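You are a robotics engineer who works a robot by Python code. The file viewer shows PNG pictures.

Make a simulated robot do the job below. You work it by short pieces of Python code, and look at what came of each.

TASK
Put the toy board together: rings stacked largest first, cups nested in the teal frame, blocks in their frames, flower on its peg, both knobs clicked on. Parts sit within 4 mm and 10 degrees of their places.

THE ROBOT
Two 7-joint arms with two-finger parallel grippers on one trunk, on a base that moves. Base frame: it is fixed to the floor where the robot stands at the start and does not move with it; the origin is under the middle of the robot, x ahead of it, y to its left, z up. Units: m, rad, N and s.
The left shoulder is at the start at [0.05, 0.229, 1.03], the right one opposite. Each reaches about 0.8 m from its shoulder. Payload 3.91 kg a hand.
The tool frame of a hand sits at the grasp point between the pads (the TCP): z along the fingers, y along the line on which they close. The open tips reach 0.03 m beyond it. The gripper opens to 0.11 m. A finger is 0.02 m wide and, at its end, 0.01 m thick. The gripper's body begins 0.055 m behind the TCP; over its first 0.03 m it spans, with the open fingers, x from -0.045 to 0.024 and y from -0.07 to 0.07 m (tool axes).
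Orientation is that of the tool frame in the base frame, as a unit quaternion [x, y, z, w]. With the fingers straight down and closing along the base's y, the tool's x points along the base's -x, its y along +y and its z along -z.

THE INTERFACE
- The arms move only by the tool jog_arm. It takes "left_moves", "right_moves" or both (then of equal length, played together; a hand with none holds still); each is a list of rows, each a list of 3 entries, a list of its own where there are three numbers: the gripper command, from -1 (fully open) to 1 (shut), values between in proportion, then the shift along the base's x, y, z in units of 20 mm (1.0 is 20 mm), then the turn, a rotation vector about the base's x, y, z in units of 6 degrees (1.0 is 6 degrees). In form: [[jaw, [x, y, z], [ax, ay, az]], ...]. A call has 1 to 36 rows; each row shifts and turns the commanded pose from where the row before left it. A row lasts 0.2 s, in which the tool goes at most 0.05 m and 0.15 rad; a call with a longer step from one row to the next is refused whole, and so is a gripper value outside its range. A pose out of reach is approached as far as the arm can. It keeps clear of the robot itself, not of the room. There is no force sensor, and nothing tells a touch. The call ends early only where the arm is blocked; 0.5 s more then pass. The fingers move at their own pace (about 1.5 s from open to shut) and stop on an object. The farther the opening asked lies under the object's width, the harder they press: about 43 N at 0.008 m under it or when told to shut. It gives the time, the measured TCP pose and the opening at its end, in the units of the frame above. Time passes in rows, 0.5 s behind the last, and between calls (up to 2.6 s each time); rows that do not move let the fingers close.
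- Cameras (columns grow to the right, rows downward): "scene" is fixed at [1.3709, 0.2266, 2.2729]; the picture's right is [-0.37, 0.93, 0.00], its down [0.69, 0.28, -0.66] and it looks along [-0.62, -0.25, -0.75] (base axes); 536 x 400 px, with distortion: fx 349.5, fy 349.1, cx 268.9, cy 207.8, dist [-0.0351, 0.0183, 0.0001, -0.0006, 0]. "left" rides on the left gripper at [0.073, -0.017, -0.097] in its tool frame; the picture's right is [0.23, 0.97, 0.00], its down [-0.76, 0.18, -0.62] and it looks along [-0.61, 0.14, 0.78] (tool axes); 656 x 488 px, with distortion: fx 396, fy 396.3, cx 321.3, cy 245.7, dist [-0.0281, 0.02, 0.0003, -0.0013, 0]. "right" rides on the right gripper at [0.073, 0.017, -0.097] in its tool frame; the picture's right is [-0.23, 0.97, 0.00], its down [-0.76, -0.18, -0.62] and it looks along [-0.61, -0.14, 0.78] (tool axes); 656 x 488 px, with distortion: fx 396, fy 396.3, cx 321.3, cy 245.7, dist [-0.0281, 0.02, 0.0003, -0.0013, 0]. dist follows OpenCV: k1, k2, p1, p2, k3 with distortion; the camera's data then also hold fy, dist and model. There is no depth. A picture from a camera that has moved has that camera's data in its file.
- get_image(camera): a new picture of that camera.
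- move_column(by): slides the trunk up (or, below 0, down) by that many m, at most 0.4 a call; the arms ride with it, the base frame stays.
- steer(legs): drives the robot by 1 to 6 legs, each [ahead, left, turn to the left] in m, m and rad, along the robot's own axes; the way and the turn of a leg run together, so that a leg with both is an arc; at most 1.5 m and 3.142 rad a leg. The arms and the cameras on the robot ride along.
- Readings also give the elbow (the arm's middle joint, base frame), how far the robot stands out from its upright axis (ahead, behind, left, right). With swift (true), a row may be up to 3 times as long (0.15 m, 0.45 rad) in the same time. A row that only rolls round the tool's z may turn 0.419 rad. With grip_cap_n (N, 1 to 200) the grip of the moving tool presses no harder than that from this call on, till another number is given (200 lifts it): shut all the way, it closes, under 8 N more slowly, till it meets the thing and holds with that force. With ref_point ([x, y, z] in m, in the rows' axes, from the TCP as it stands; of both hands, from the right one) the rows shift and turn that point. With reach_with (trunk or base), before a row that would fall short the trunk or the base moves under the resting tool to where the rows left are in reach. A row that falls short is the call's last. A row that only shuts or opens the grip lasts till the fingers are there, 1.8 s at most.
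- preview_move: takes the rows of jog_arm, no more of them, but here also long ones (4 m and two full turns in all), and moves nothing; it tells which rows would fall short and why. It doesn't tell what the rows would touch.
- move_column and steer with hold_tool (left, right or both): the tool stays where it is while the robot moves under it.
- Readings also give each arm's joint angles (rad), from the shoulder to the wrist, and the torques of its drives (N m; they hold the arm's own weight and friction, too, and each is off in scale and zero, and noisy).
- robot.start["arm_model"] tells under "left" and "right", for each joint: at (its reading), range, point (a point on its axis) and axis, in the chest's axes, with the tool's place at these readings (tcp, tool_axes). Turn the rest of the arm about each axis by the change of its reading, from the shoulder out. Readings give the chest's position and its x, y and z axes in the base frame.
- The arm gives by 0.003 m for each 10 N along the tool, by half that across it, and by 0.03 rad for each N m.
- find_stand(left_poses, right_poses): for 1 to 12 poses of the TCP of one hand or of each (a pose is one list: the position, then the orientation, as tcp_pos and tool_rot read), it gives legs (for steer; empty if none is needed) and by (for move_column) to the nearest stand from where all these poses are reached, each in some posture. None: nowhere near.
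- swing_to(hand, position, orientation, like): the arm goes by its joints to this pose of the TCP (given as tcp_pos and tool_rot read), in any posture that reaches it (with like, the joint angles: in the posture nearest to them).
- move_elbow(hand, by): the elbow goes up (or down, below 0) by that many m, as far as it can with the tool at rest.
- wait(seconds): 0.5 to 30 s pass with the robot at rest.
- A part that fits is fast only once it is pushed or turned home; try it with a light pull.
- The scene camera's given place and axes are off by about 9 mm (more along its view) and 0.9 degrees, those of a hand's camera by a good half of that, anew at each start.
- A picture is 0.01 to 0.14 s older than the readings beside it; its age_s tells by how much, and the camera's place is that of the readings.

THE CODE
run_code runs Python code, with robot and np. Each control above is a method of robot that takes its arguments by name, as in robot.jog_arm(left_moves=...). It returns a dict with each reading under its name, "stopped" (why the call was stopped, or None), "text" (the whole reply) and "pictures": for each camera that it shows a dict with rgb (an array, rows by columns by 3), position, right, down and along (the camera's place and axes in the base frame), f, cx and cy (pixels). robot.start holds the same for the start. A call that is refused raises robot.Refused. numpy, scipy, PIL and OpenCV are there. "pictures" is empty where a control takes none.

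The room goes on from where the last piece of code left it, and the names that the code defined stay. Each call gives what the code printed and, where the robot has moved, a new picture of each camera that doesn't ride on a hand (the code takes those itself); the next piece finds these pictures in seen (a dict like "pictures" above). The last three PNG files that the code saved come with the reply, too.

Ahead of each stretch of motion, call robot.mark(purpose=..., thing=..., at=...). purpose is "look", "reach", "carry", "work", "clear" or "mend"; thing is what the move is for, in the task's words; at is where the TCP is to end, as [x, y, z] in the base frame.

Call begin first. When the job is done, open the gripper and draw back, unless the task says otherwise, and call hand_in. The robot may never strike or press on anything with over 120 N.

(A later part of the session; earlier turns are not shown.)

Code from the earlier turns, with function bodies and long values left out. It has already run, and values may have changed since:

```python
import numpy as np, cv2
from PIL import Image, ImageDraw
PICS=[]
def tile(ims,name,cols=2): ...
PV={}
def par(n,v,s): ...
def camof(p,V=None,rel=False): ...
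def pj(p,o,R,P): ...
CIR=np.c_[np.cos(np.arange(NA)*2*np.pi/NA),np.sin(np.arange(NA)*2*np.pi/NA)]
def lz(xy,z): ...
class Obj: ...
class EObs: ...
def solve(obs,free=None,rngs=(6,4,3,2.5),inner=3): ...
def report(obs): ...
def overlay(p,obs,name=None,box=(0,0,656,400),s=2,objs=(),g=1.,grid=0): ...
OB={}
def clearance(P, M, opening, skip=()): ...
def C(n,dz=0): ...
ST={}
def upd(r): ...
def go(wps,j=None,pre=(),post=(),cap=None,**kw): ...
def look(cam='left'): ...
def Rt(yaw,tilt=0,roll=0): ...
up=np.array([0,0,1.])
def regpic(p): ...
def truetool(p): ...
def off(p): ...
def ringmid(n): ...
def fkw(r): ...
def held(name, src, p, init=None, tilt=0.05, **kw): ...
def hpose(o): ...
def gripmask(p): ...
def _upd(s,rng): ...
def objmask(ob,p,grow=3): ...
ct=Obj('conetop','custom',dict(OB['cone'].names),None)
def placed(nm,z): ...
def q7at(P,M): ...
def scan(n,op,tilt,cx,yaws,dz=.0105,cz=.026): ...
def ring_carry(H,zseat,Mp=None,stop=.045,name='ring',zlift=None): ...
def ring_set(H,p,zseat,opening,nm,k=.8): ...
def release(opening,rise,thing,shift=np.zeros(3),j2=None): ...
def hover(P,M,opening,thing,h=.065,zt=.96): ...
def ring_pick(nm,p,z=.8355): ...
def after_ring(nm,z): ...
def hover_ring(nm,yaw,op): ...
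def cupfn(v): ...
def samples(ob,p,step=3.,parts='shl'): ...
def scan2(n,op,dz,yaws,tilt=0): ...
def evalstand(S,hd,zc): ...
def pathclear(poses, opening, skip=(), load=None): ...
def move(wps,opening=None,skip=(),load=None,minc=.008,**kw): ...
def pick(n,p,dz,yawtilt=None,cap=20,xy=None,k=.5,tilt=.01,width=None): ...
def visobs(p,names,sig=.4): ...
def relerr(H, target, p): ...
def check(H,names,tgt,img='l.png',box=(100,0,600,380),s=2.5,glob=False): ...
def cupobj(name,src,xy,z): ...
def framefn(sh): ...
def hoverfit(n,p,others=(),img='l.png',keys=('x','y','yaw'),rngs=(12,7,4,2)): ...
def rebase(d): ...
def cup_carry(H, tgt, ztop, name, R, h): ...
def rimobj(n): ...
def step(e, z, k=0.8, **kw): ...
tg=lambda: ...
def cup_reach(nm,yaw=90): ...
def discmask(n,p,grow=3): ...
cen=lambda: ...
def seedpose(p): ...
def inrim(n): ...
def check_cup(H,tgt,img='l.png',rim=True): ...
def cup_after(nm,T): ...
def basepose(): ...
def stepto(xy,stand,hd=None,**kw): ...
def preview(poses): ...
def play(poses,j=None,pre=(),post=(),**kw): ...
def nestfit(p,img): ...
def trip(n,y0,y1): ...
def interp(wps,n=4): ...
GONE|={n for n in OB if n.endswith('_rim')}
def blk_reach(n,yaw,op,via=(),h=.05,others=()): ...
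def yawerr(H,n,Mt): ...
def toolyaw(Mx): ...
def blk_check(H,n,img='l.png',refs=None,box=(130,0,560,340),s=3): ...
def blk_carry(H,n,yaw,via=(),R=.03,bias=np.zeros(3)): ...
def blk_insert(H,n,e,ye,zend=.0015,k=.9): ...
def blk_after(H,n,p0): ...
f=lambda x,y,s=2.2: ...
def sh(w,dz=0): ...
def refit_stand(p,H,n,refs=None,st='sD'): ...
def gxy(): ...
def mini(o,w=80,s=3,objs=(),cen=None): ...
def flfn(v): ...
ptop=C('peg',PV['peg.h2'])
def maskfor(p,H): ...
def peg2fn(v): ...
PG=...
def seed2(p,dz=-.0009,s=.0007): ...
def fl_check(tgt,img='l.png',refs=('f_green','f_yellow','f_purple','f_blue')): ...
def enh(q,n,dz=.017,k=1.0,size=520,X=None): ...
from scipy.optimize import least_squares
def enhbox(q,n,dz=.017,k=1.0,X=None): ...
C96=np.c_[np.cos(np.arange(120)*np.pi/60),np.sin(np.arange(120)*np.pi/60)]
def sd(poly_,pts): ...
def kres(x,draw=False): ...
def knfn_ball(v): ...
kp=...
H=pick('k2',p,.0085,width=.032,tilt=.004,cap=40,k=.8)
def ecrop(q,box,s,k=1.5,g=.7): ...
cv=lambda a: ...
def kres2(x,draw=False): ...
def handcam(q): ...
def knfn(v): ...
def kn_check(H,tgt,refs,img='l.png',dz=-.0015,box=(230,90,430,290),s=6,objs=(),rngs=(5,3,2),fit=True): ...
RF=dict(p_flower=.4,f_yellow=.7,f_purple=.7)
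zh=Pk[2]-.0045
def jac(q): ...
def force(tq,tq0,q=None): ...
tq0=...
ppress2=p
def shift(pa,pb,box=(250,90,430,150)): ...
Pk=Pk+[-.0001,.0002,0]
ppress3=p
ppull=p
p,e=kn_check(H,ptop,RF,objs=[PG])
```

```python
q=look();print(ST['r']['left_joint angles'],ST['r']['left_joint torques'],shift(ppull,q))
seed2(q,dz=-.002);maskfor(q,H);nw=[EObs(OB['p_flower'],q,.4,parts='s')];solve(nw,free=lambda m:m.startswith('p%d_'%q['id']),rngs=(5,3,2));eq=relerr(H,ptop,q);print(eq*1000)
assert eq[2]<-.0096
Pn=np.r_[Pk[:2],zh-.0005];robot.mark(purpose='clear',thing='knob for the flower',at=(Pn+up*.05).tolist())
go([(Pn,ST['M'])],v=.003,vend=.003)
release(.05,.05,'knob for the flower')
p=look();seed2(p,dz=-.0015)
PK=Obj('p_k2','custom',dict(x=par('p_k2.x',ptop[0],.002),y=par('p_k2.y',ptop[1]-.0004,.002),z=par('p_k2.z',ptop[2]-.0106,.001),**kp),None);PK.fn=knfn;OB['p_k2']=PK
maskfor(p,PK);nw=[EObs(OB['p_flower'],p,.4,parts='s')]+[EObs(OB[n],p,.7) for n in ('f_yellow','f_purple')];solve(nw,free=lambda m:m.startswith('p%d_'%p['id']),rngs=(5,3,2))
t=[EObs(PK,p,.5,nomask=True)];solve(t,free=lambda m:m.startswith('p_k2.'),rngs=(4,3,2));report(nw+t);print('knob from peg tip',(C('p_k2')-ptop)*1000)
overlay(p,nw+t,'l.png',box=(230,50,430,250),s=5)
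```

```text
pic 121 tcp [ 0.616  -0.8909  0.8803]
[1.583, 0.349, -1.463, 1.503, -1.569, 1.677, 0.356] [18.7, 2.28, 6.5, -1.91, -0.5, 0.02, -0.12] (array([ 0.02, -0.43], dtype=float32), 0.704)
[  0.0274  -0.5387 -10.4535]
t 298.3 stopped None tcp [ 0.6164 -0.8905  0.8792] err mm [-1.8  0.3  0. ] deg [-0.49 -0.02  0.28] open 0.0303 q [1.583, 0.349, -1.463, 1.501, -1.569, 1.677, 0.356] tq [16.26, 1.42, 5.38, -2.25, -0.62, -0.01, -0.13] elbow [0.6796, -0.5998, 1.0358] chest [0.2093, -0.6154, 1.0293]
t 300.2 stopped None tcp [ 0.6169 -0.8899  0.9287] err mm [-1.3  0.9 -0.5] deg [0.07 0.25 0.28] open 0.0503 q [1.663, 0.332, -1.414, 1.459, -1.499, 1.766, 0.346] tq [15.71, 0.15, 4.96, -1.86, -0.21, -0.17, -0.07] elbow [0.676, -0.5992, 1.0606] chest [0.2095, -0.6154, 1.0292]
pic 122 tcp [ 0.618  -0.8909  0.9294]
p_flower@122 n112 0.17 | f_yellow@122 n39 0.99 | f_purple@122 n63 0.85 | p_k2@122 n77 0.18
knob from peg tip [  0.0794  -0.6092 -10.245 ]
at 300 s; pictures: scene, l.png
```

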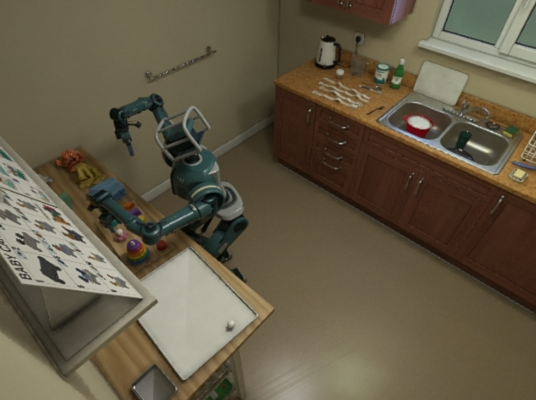

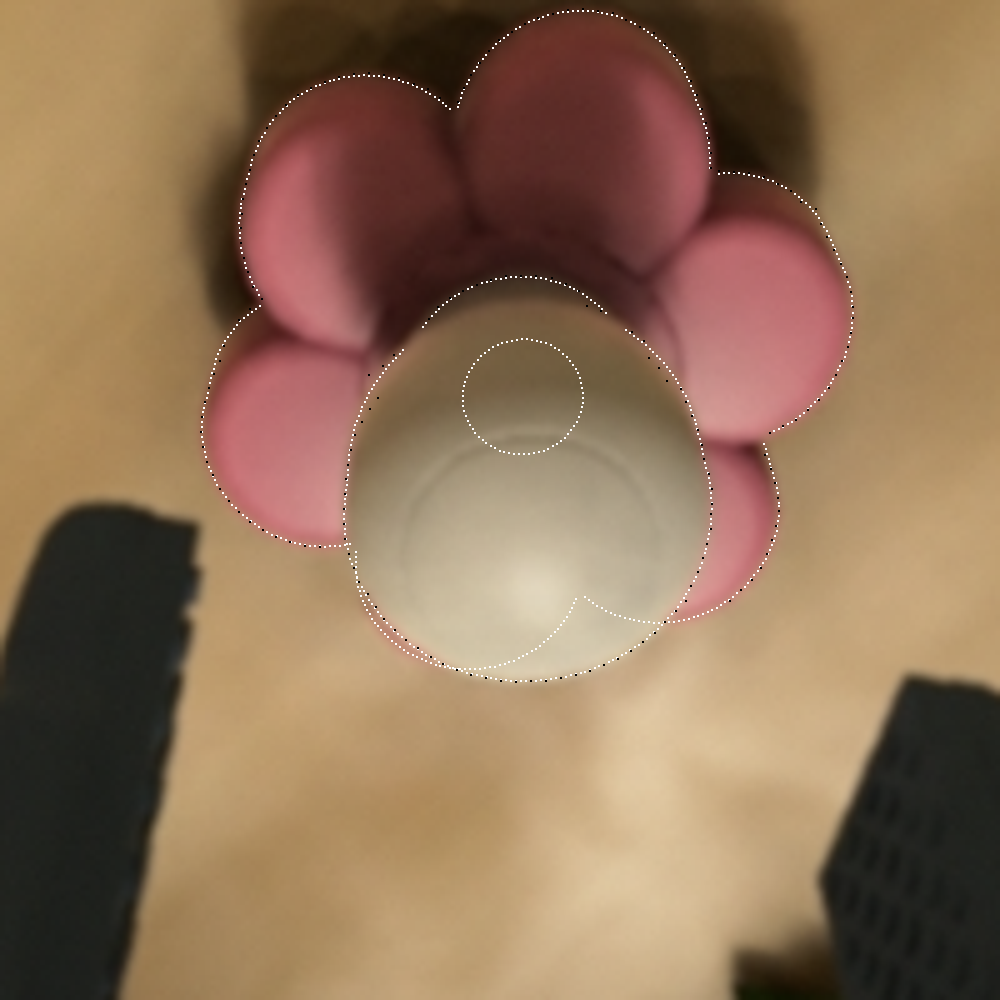

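```python
GONE.add('k2')
OB['k1'].fn=knfn_ball
Mx=ST['M'];P=C('k1',.039);robot.mark(purpose='reach',thing='knob for the ring stack',at=P.tolist())
print(clearance(P,Mx,.05,['k1']))
move([(np.array([.57,-.77,.932]),Mx),(np.array([.615,-.60,.932]),Mx),(np.r_[P[:2]+[-.012,-.02],.918],Mx),(P+up*.048,Mx)],None,blend=[.06,.08,.03],minc=.012)
p=look();seed2(p,dz=.0005);new=hoverfit('k1',p,[],rngs=(9,6,3,2))
```

```text
(np.float64(0.0272), 'rim')
clear (0.0269, 'k1', 22, 23)
t 306.0 stopped None tcp [ 0.8358 -0.1596  0.8902] err mm [-0.1 -3.4  0.4] deg [-0.08 -0.08  0.37] open 0.0503 q [1.4, 1.847, -1.302, 1.073, -1.578, 1.682, -1.564] tq [1.7, 3.02, 4.47, -1.03, -0.28, -0.21, -0.06] elbow [0.5388, -0.201, 1.0467] chest [0.2089, -0.6177, 1.0305]
pic 123 tcp [ 0.8366 -0.1588  0.8903]
k1@123 n72 0.29
k1        x=836.3(0.1) y=-156.5(0.1) z=802.8(0.4) rn=11.2(0.0) r=15.6(0.0) z1=18.7(0.0) z2=27.5(0.0) r3=10.7(0.0) z3=34.4(0.0)
off [-0.0009  0.004  -0.0009]
at 306 s; pictures: scene, l.png
```

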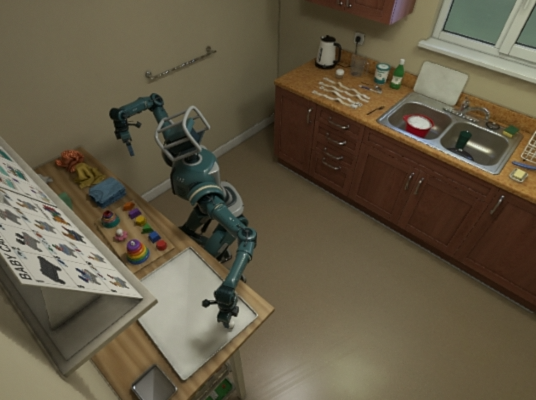

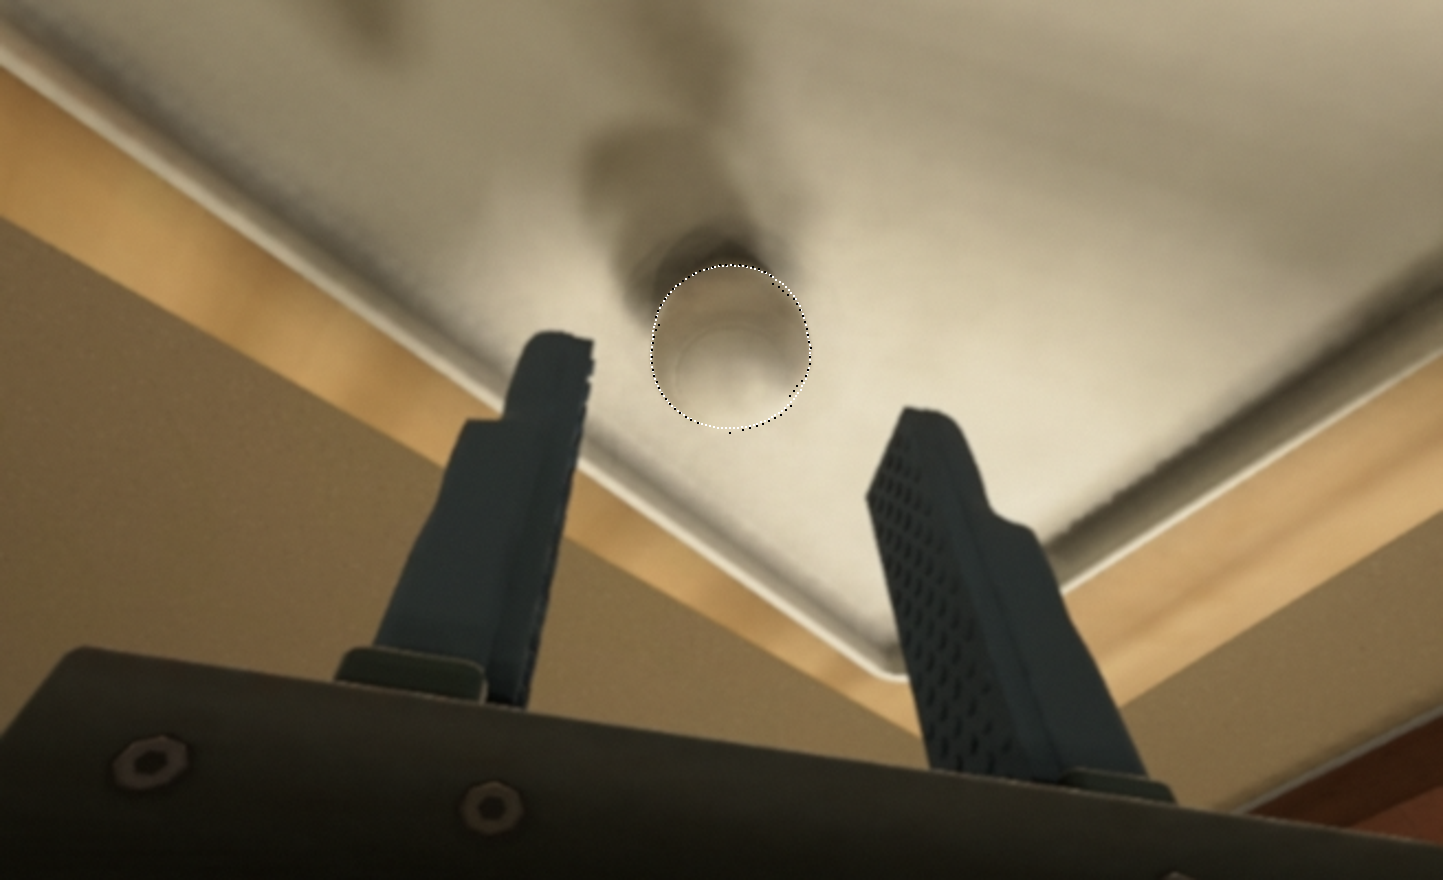

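```python
H=pick('k1',p,.0088,width=.031,tilt=.003,cap=40,k=.55);HK1=H;pg=PICS[-1];print(hpose(H)[0],pg['meas'][0],pg['tp'][0])
ims=[]
for i,q in enumerate(PICS):
    if 'tp' not in q: continue
    o,R=camof(q,None,False);X=np.r_[C('cone')[:2],.922];c=(X-o)@R
    if c[2]<.02: continue
    uv=pj(q,o,R,X[None])[0];dd=X-o
    if 30<uv[0]<626 and 25<uv[1]<290 and i>25:
        print(len(ims),i,uv.round(),np.linalg.norm(dd).round(3));u,v=uv.round().astype(int);w=int(14/c[2])
        ims.append(Image.fromarray(q['rgb']).crop((u-w,v-w,u+w,v+w)).resize((400,400),Image.BICUBIC))
tile(ims[-12:],'b.png',4);print(ct.names,{k:round(v,4) for k,v in ct.vals().items()});print(OB['s_purple'].kind,{k:round(v,4) for k,v in OB['s_purple'].vals().items()})
```

```text
clear (0.0262, 'rim', 4, 5)
t 308.0 stopped None tcp [ 0.8356 -0.1564  0.841 ] err mm [-0.2 -2.1  0.6] deg [ 0.08 -0.08  0.37] open 0.0302 q [1.379, 1.857, -1.478, 1.086, -1.48, 1.515, -1.569] tq [1.62, 3.61, 4.18, -1.29, -0.23, -0.24, -0.12] elbow [0.5394, -0.1958, 1.0447] chest [0.2088, -0.6177, 1.0305]
pic 124 tcp [ 0.8347 -0.1552  0.8414]
hk1       x=0.1(0.3) y=-0.1(0.2) z=-38.1(0.4) rn=11.2(0.0) r=15.6(0.0) z1=18.7(0.0) z2=27.5(0.0) r3=10.7(0.0) z3=34.4(0.0) rx=0.1(0.2) ry=-0.1(0.2) yaw=-94.4(0.0)
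hk1@124 n54 0.13
[-0.0001 -0.0001  0.0381] [ 0.8356 -0.1564  0.841 ] [ 0.8347 -0.1552  0.8414]
0 26 [344. 206.] 0.133
1 27 [337. 165.] 0.169
2 30 [335. 182.] 0.15
3 31 [335. 158.] 0.165
4 34 [335. 167.] 0.164
5 35 [338. 220.] 0.131
6 36 [335. 160.] 0.167
{'x': 'cone.x', 'y': 'cone.y', 'z': 'zb', 'r0': 'cone.r0', 'r1': 'cone.r1', 'r2': 'cone.r2', 'h': 'cone.h', 'h2': 'cone.h2'} {'x': np.float64(0.6794), 'y': np.float64(-0.7429), 'z': np.float64(0.8127), 'r0': np.float64(0.022), 'r1': np.float64(0.0089), 'r2': np.float64(0.0048), 'h': np.float64(0.1058), 'h2': np.float64(0.1168)}
ring {'x': np.float64(0.6795), 'y': np.float64(-0.7431), 'z': np.float64(0.9001), 'h': np.float64(0.0175), 'R': np.float64(0.0307), 'r': np.float64(0.013), 'c': np.float64(0.0067), 'ci': np.float64(0.0038)}
at 308 s; pictures: scene, r.png, b.png
```

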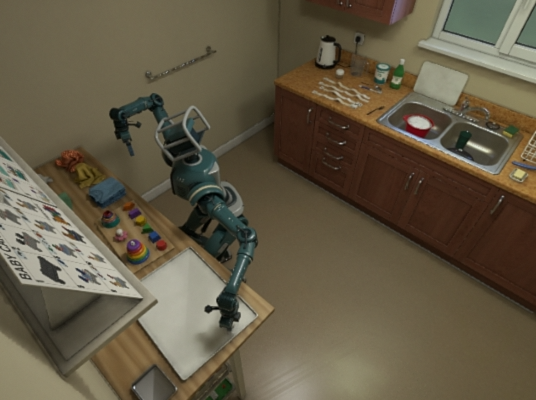

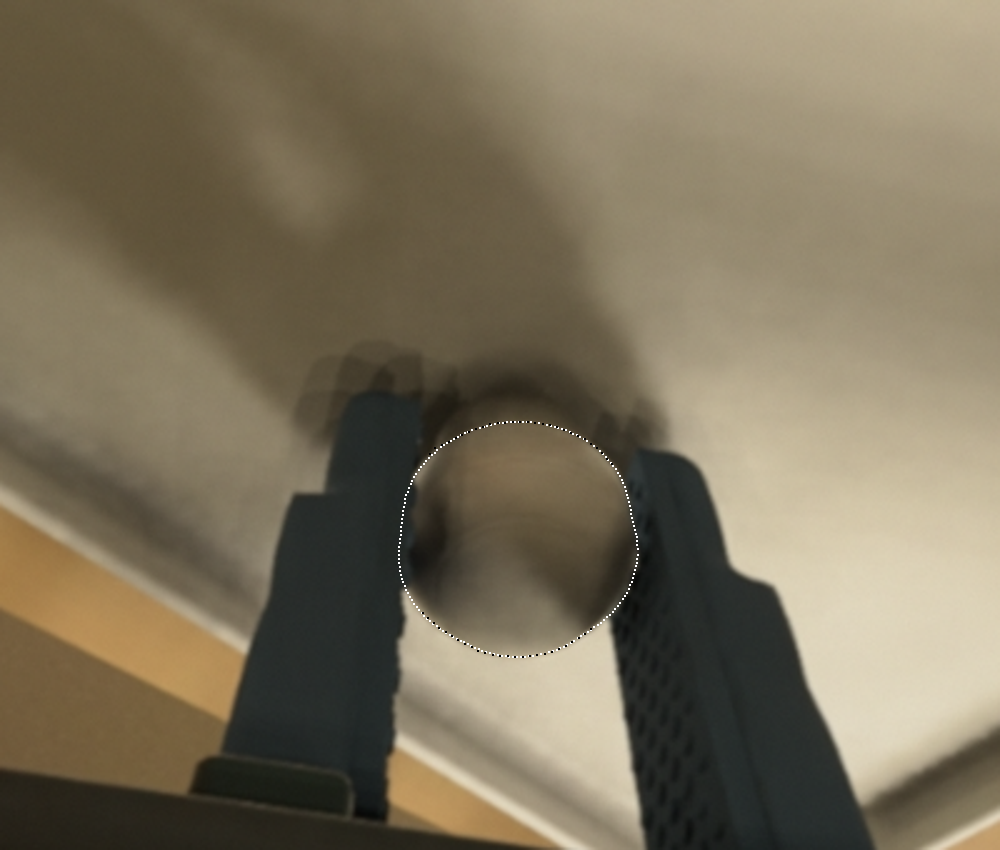

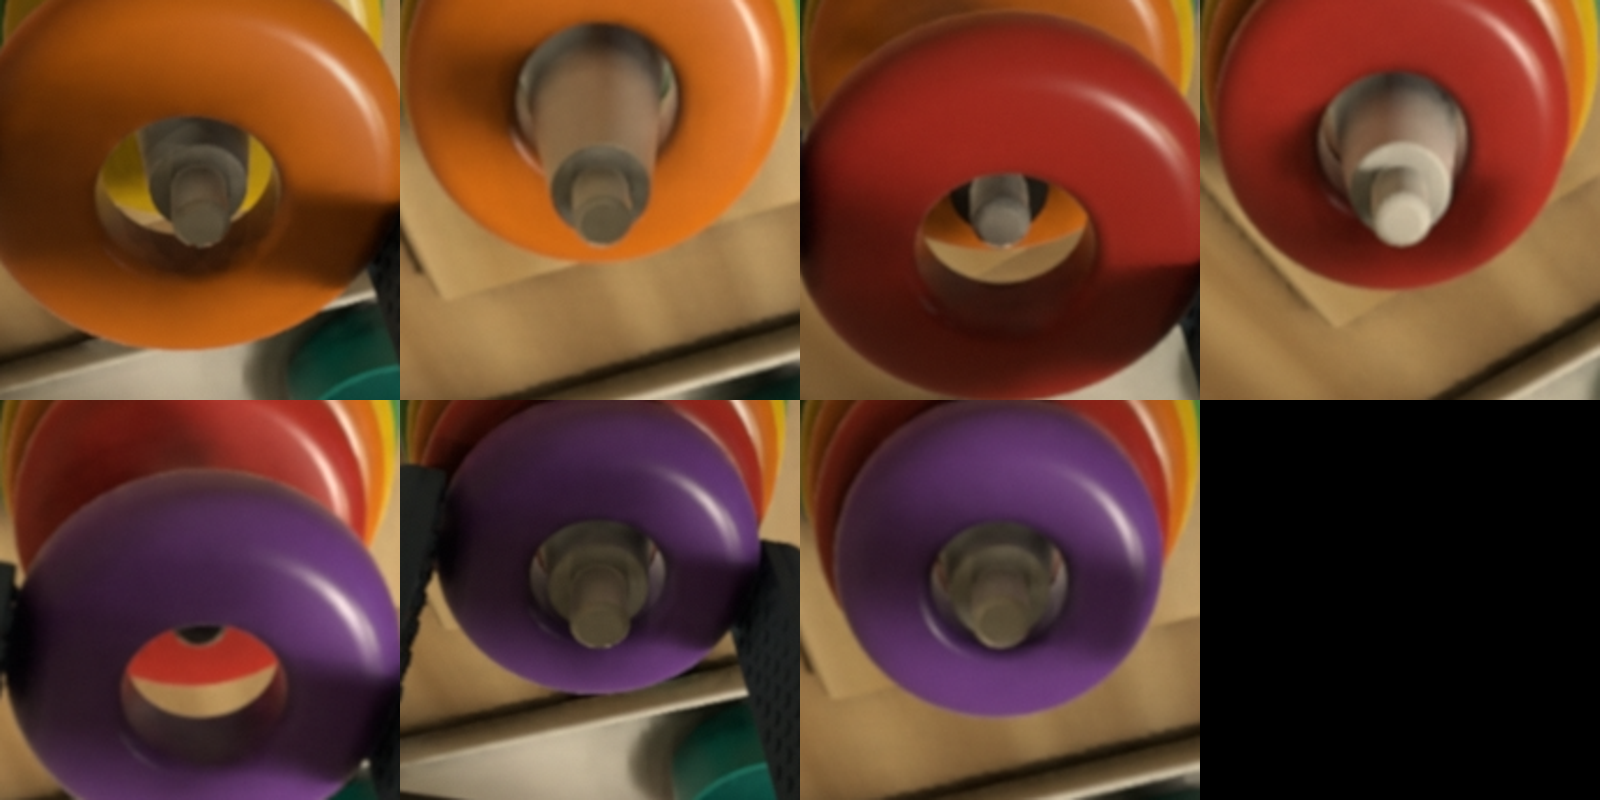

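```python
H.fn=knfn;par('hk1.z',-.0387,.0004);par('hk1.x',.0005,.0006)
ctop=C('cone',PV['cone.h2']);b,Rb=hpose(H);M1=ST['M'];Pc=ctop-M1@b+[.0005,.0005,.001]
robot.mark(purpose='carry',thing='knob for the ring stack',at=(Pc-up*.011).tolist())
move([(np.r_[ST['P'][:2]+[-.003,-.01],.90],M1),(np.array([.712,-.62,.985]),M1),(Pc+up*.026,M1),(Pc+up*.008,M1)],load=(.016,b[2]-.037,b[2]),blend=[.035,.08,.015],slow=(.02,.01),minc=.006)
RC=dict(s_purple=.4,s_red=.6,s_orange=.8)
p,e=kn_check(H,ctop,RC,objs=[ct],rngs=(9,6,3,2),box=(200,40,470,290),s=4.5)
im=np.clip((p['rgb'].astype(float)/255)**.7*330,0,255).astype(np.uint8)
Image.fromarray(im).crop((265,100,405,200)).resize((1120,800),Image.BICUBIC).save('a.png')
```

```text
clear (0.009, 'cone', 20, 21)
t 312.7 stopped None tcp [ 0.6797 -0.7456  0.9781] err mm [-0.2 -2.7  0.9] deg [-0.08 -0.08  0.37] open 0.0302 q [1.857, 0.805, -1.506, 1.775, -1.318, 1.792, 0.208] tq [12.87, -0.93, 4.73, -3.41, -0.27, -0.25, -0.1] elbow [0.6975, -0.4559, 1.0974] chest [0.2087, -0.6176, 1.0304]
pic 125 tcp [ 0.678  -0.746   0.9781]
hk1@125 n58 0.30 | s_purple@125 n88 0.20 | s_red@125 n63 1.06 | s_orange@125 n93 1.10
dpose [-0.6  1.8 -0.2  0.2  0.2  0. ] rel [-1.5 -1.8 10.2] off [ 2.   2.2 -0.7] inhand [-0.49 -0.1  38.18]
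at 313 s; pictures: scene, l.png, a.png
```

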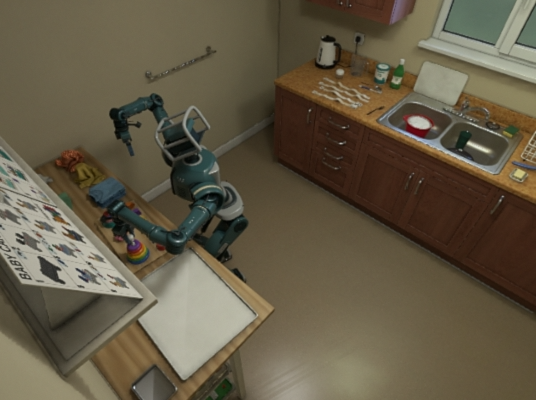

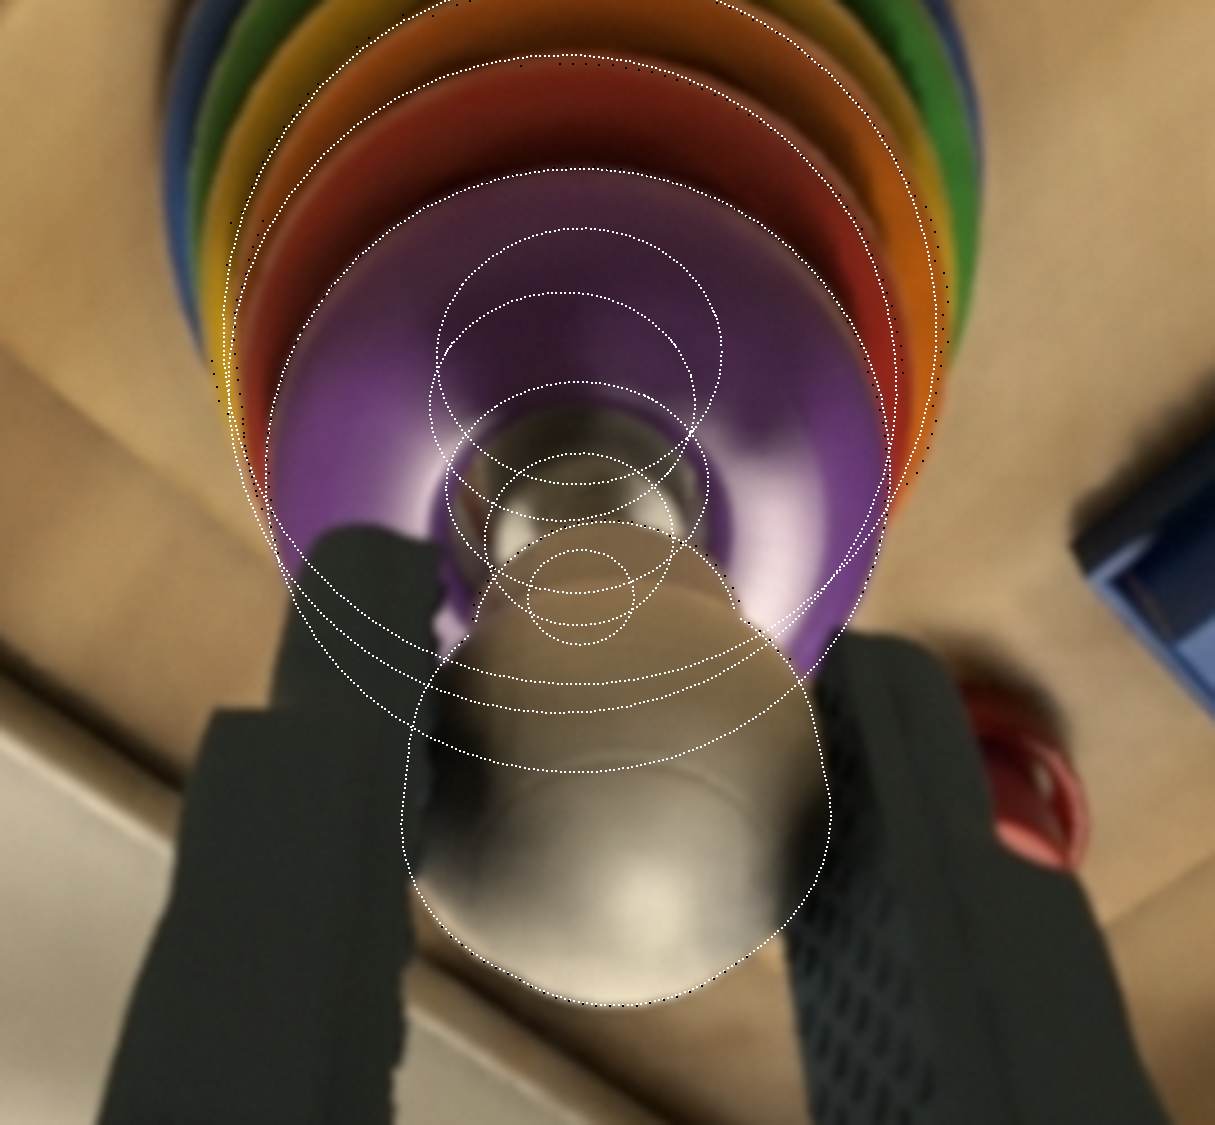

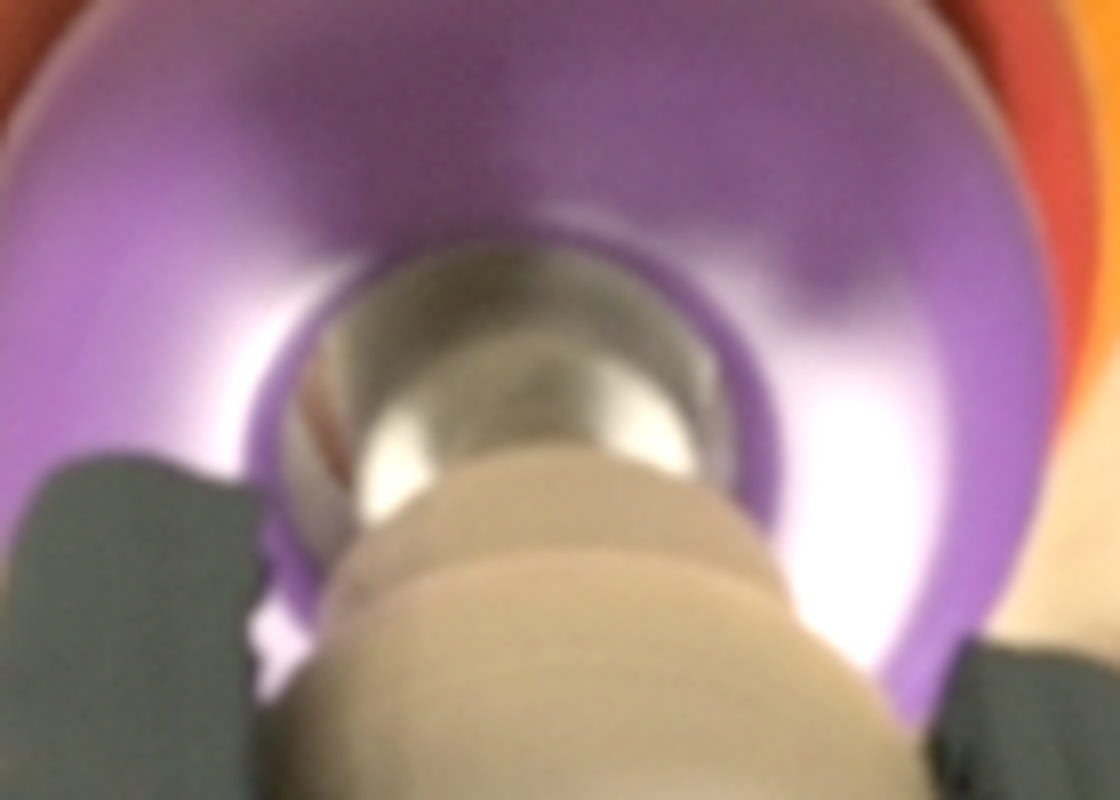

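```python
pts=np.array([(362,500),(366,455),(380,415),(405,383),(440,358),(480,340),(525,333),(570,336),(610,350),(648,375),(675,405),(692,440),(700,470)])/8+[264.5,99.5]
SH=Obj('sh','custom',dict(ct.names),None);SH.fn=lambda v:([lz(CIR*v['r1'],v['h'])],[],[],[0]);OB['sh']=SH;GONE.add('sh')
o,R=camof(p,None,False);zs=C('cone',PV['cone.h'])
f=lambda x:sd(pj(p,o,R,lz(C96*x[2]/1000,0)+zs+np.r_[x[:2]/1000,0]),pts)
s=least_squares(f,[0,0,8.9],jac=lambda x:np.array([(f(x+np.eye(3)[i]*.03)-f(x-np.eye(3)[i]*.03))/.06 for i in range(3)]).T);print('shoulder from its map place, mm, and radius',s.x,s.fun.round(1))
dsh=np.r_[s.x[:2]/1000,0]
print('rel to the stud as seen',(relerr(H,ctop+dsh,p)*1000).round(1))
# check in the last picture taken with the ring just placed
q=PICS[36];ov=[overlay(q,[],None,box=(290,115,380,205),s=7,objs=[ct,OB['s_purple']]),overlay(PICS[31],[],None,box=(290,115,380,205),s=7,objs=[ct])];tile(ov,'a.png',2)
```

```text
shoulder from its map place, mm, and radius [-1.2205  0.114   9.0399] [ 0.1  0.1 -0.2 -0.1  0.1 -0.   0.  -0.   0.   0.1  0.   0.  -0.1]
rel to the stud as seen [-0.3 -1.9 10.2]
at 313 s; pictures: a.png
```

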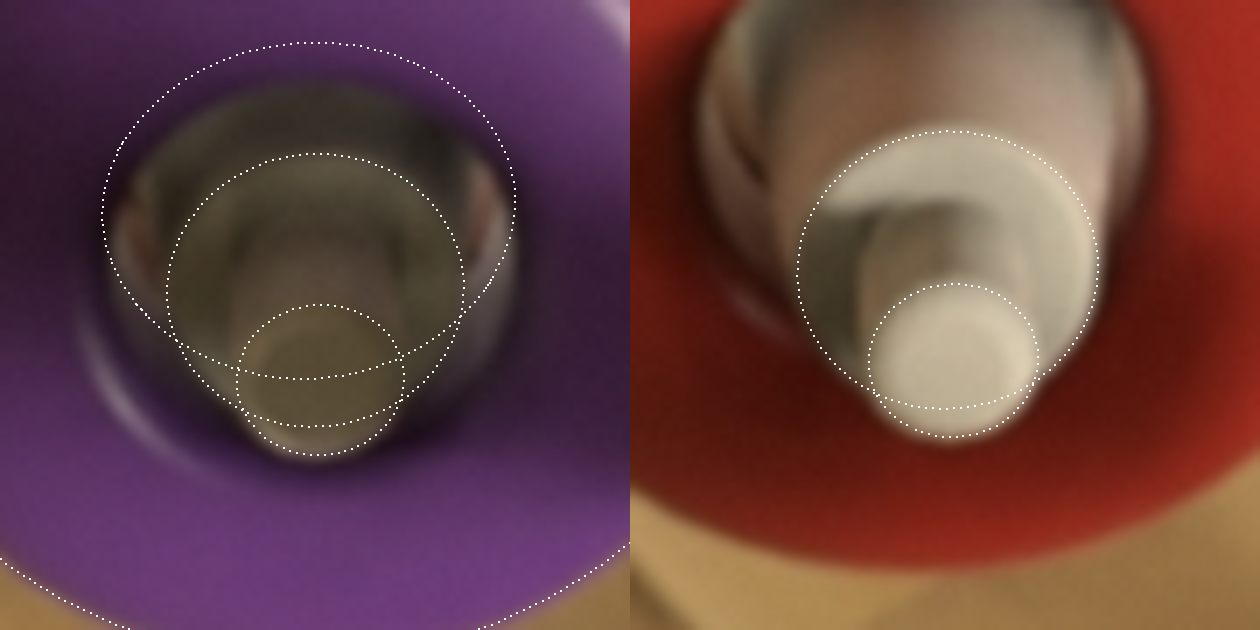

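```python
ctg=ctop+dsh;e=relerr(H,ctg,p)
step(e,.0025,k=.65,v=.004,vend=.002)
RC=dict(s_purple=.4)
p,e=kn_check(H,ctg,RC,objs=[ct],rngs=(6,3,2),dz=-.0008,box=(200,40,470,290),s=4.5)
im=np.clip((p['rgb'].astype(float)/255)**.7*330,0,255).astype(np.uint8)
Image.fromarray(im).crop((265,100,405,200)).resize((1120,800),Image.BICUBIC).save('a.png')
```

```text
t 313.8 stopped None tcp [ 0.679  -0.7433  0.9717] err mm [-1.1 -1.6  2.2] deg [ 0.08 -0.08  0.37] open 0.0302 q [1.845, 0.815, -1.51, 1.789, -1.326, 1.782, 0.208] tq [13.05, -0.74, 4.59, -2.59, -0.29, -0.25, -0.09] elbow [0.6992, -0.4501, 1.0963] chest [0.2088, -0.6177, 1.0303]
pic 126 tcp [ 0.6794 -0.7435  0.9709]
hk1@126 n58 0.30 | s_purple@126 n90 0.16
dpose [-1.9  1.   0.6  0.1  0.3  0. ] rel [ 0.  -0.3  3.9] off [ 2.   1.8 -2. ] inhand [-0.43 -0.1  38.16]
at 314 s; pictures: scene, l.png, a.png
```

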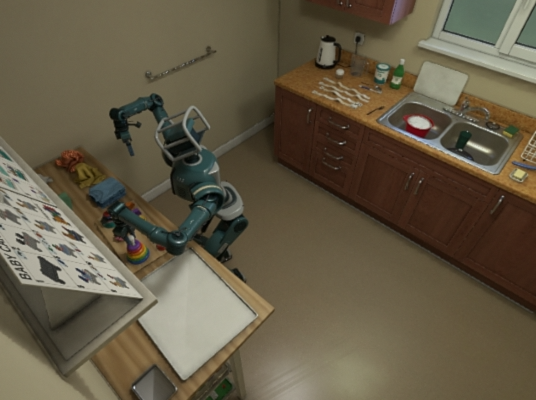

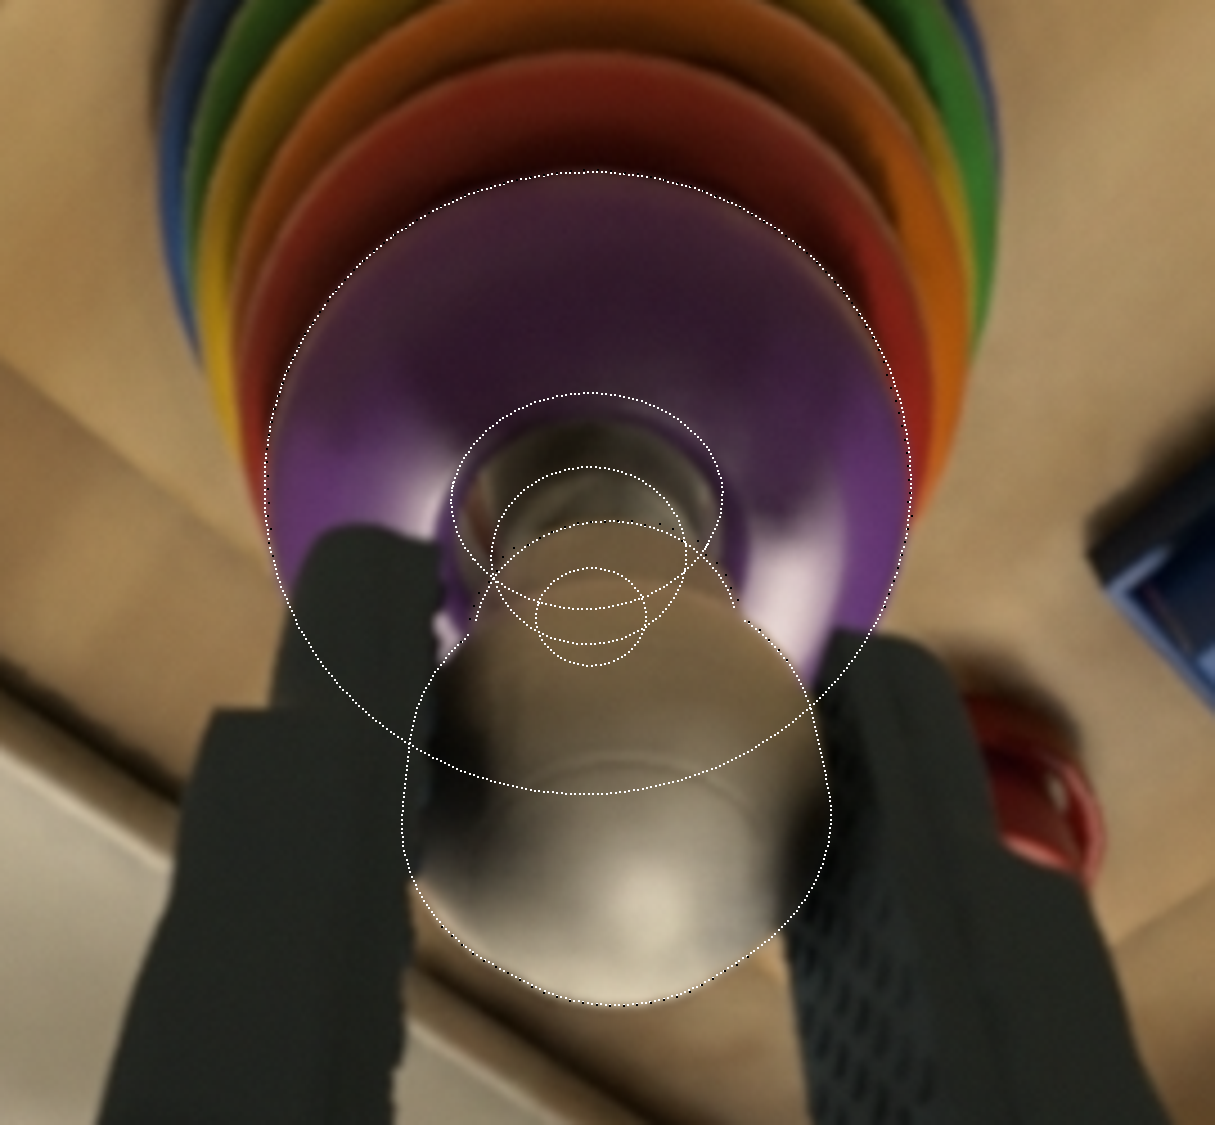

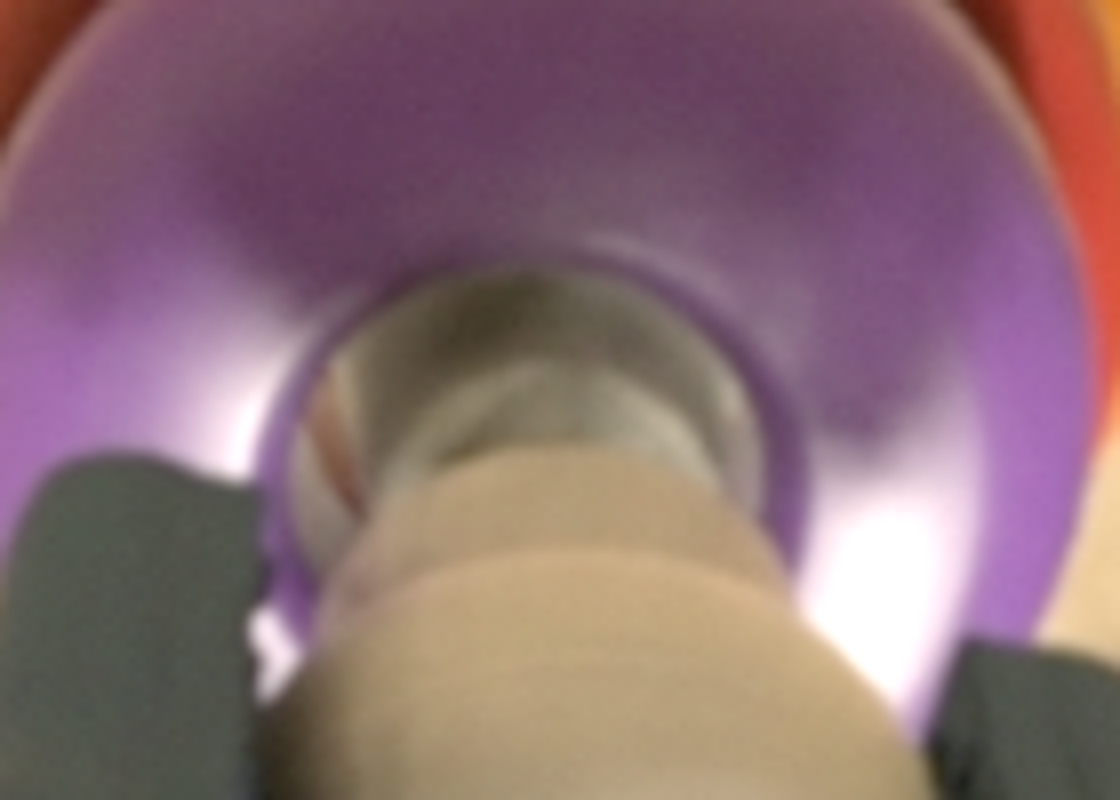

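```python
tq0=np.mean([[12.87,-.93,4.73,-3.41,-.27,-.25,-.1],[13.05,-.74,4.59,-2.59,-.29,-.25,-.09]],0)
robot.mark(purpose='work',thing='knob for the ring stack',at=(ST['P']-up*.0145).tolist())
step(e,-.0055,k=.2,v=.004,vend=.002);F=force(ST['r']['left_joint torques'],tq0)[0];print(F)
p,e=kn_check(H,ctg,RC,objs=[ct],rngs=(6,3,2),dz=-.0003,box=(200,40,470,290),s=4.5,img='r.png')
assert F[2]<4 and e[2]<-.004
Pk=ST['P'].copy();zh=Pk[2]-(e[2]+.0105);print('zh',zh)
go([(np.r_[Pk[:2],zh-.016],ST['M'])],v=.004,vend=.003);print(force(ST['r']['left_joint torques'],tq0))
p,e=kn_check(H,ctg,RC,objs=[ct],rngs=(6,3,2),dz=-.0003,box=(200,40,470,290),s=4.5);ppress=p
```

```text
t 314.7 stopped None tcp [ 0.6791 -0.7436  0.962 ] err mm [-1.  -2.   1.9] deg [-0.16 -0.17  0.37] open 0.0302 q [1.829, 0.824, -1.515, 1.806, -1.344, 1.761, 0.211] tq [12.25, 0.02, 4.22, -1.7, 0.0, 0.09, -0.02] elbow [0.6983, -0.4476, 1.0866] chest [0.2089, -0.6178, 1.0304]
[ 2.082  -0.5671  1.0069]
pic 127 tcp [ 0.6792 -0.743   0.9618]
hk1@127 n55 0.33 | s_purple@127 n89 0.13
dpose [-1.5  0.6  0.6  0.1  0.2 -0. ] rel [ 0.  -0.4 -5.2] off [ 1.9  1.8 -2.3] inhand [-0.39  0.02 38.18]
zh 0.9548418897752281
t 316.1 stopped None tcp [ 0.6796 -0.7444  0.9567] err mm [-0.5 -2.8 17.9] deg [-0.55 -0.43  0.37] open 0.0302 q [1.813, 0.829, -1.515, 1.812, -1.36, 1.749, 0.209] tq [-1.4, -1.87, -4.75, 2.49, 0.3, -0.61, -0.04] elbow [0.699, -0.4482, 1.0886] chest [0.207, -0.616, 1.0312]
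(array([ 1.7384,  3.3657, 33.3401]), array([ 0.3927,  0.0057,  0.3051, -0.0601, -0.0013, -0.0015,  0.    ]))
pic 128 tcp [ 0.6787 -0.7432  0.9571]
hk1@128 n57 0.25 | s_purple@128 n88 0.15
dpose [-0.8  0.6  0.8  0.1  0.2  0. ] rel [ 0.3 -0.5 -9.9] off [  1.8   2.  -19.1] inhand [-0.69  0.03 38.35]
at 316 s; pictures: scene, r.png, l.png
```

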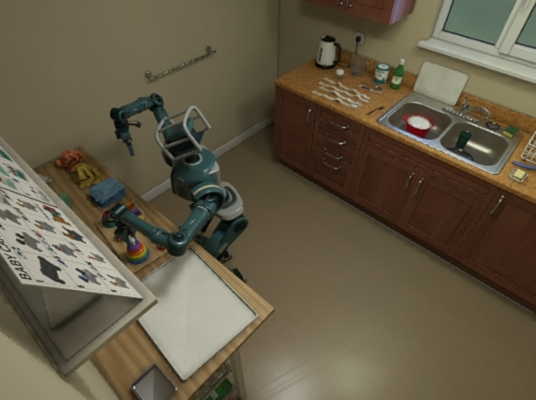

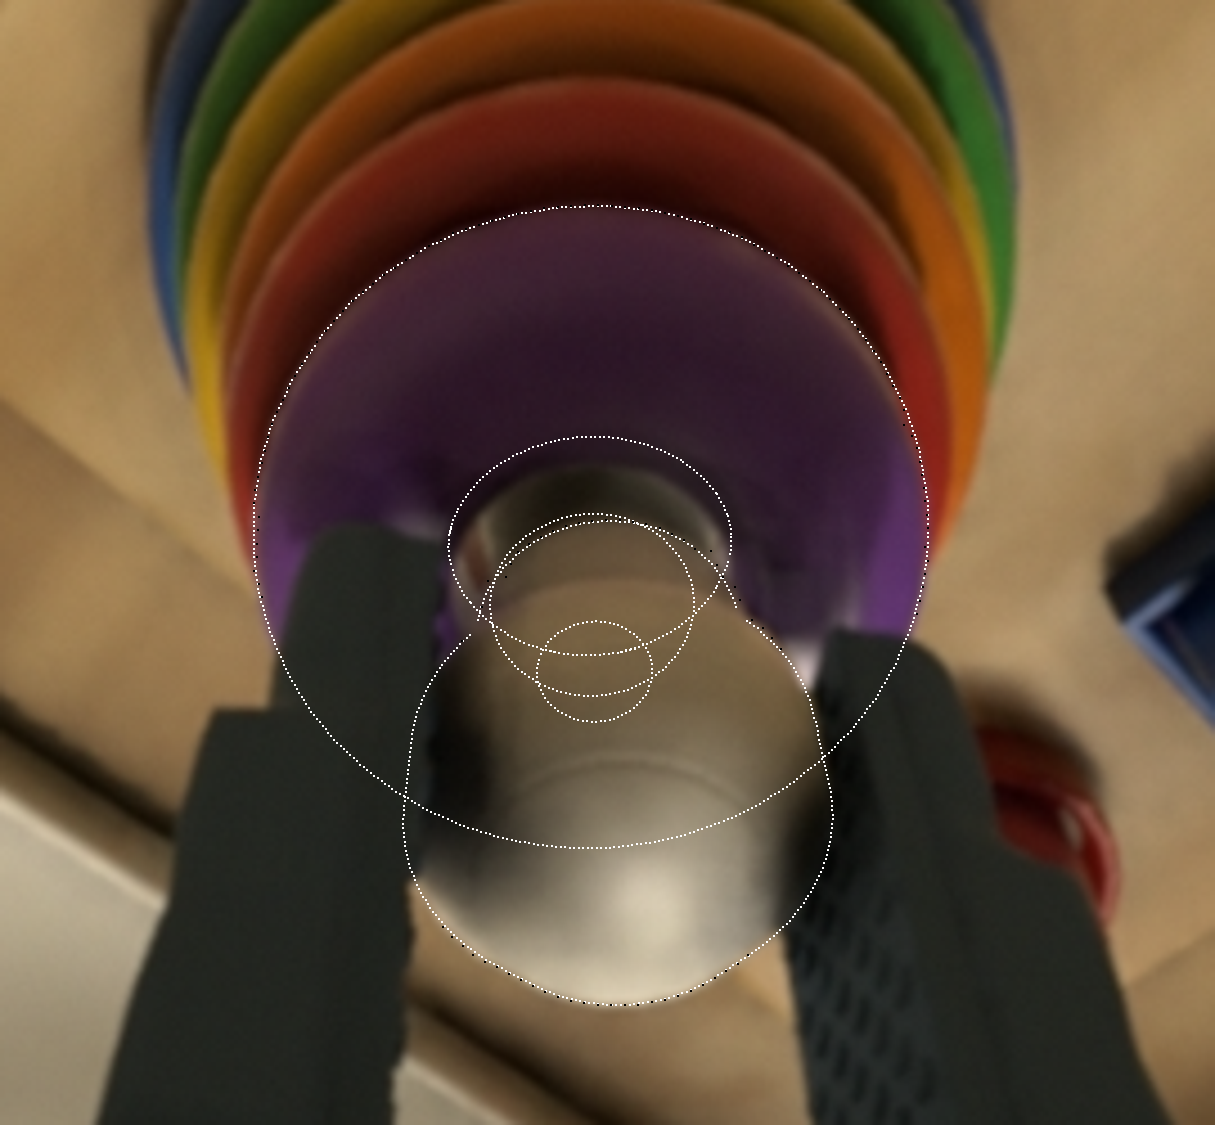

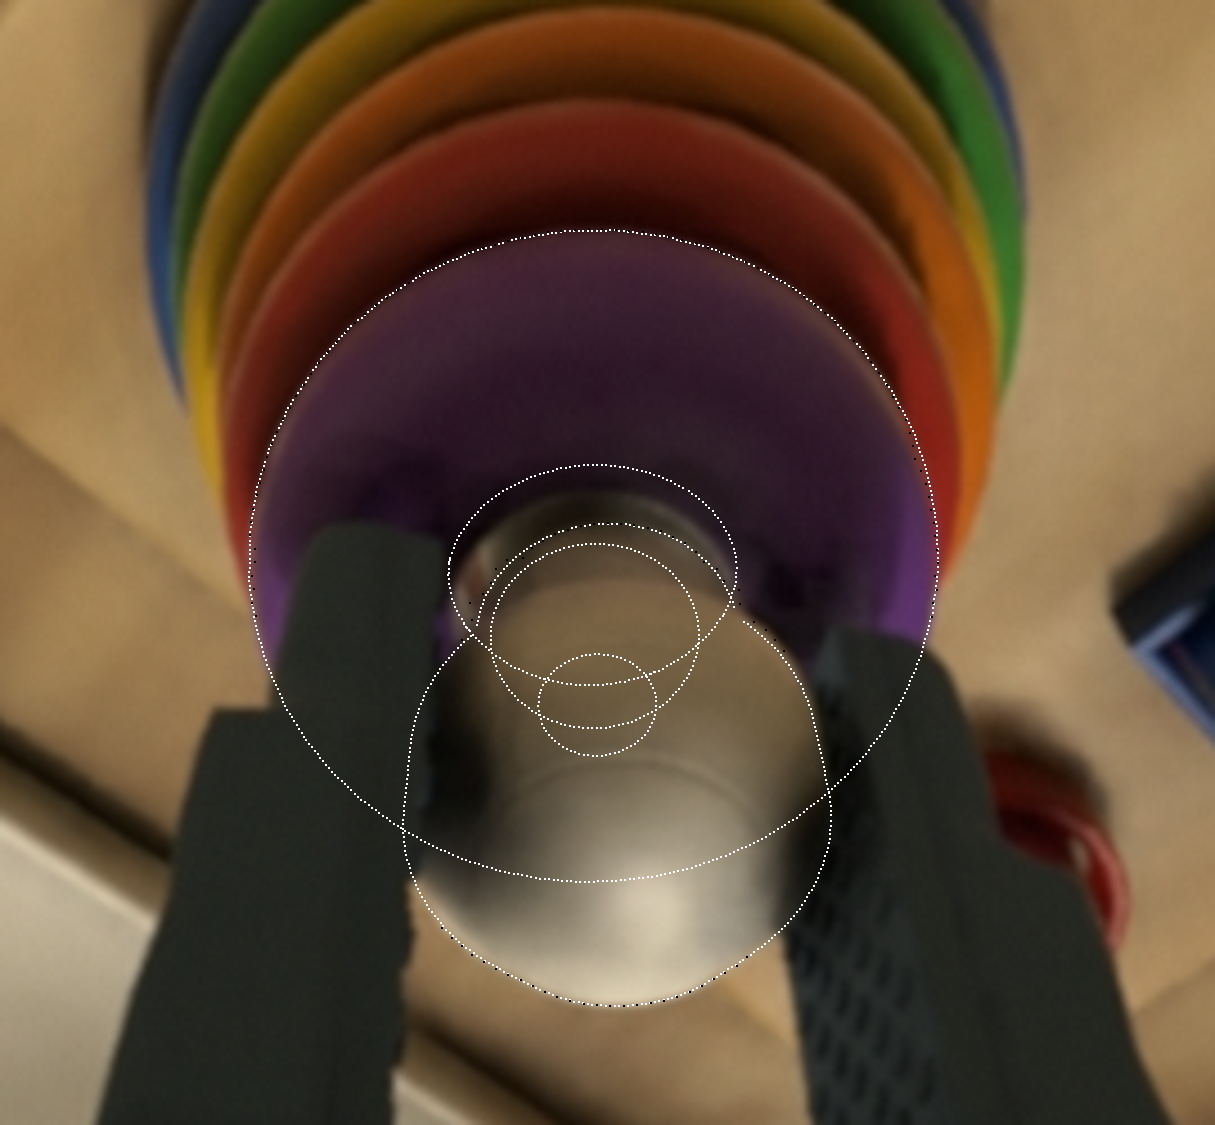

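```python
go([(np.r_[Pk[:2],.9574],ST['M'])],v=.005,vend=.001,slow=(.004,.0015))
print(force(ST['r']['left_joint torques'],tq0)[0])
p,e=kn_check(H,ctg,RC,objs=[ct],rngs=(6,3,2),dz=.0003,box=(200,40,470,290),s=4.5);ppull=p
def gshift(pa,pb,box=(240,20,430,125)):
    a=pa['rgb'].astype(np.float32)[box[1]:box[3],box[0]:box[2],0];b=pb['rgb'].astype(np.float32)[box[1]:box[3],box[0]:box[2],0]
    W=np.eye(2,3,dtype=np.float32);cc,W=cv2.findTransformECC(a,b,W,cv2.MOTION_TRANSLATION,(3,100,1e-6),None,3);return W[:,2].round(2),round(cc,3)
print('ring shift in picture',gshift(ppress,p),'(for 4.7 mm it was',gshift(PICS[127],PICS[128]),')')
```

```text
t 317.5 stopped None tcp [ 0.6797 -0.7446  0.9567] err mm [-0.4 -3.  -0.7] deg [-0.4  -0.26  0.28] open 0.0302 q [1.815, 0.826, -1.511, 1.812, -1.354, 1.756, 0.215] tq [15.05, -0.49, 5.96, -3.13, -0.03, -0.06, -0.07] elbow [0.7002, -0.4463, 1.0862] chest [0.2097, -0.6156, 1.0302]
[ 1.4168 -0.2058 -4.9725]
pic 129 tcp [ 0.6786 -0.7435  0.9565]
hk1@129 n57 0.26 | s_purple@129 n88 0.16
dpose [-0.6  0.7  1.6  0.1  0.2  0. ] rel [ 0.3 -0.6 -9.6] off [ 1.6  2.2 -0.7] inhand [-0.6   0.03 38.25]
ring shift in picture (array([ 0.04, -0.8 ], dtype=float32), 0.997) (for 4.7 mm it was (array([0.9 , 4.16], dtype=float32), 0.981) )
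at 318 s; pictures: scene, l.png
```

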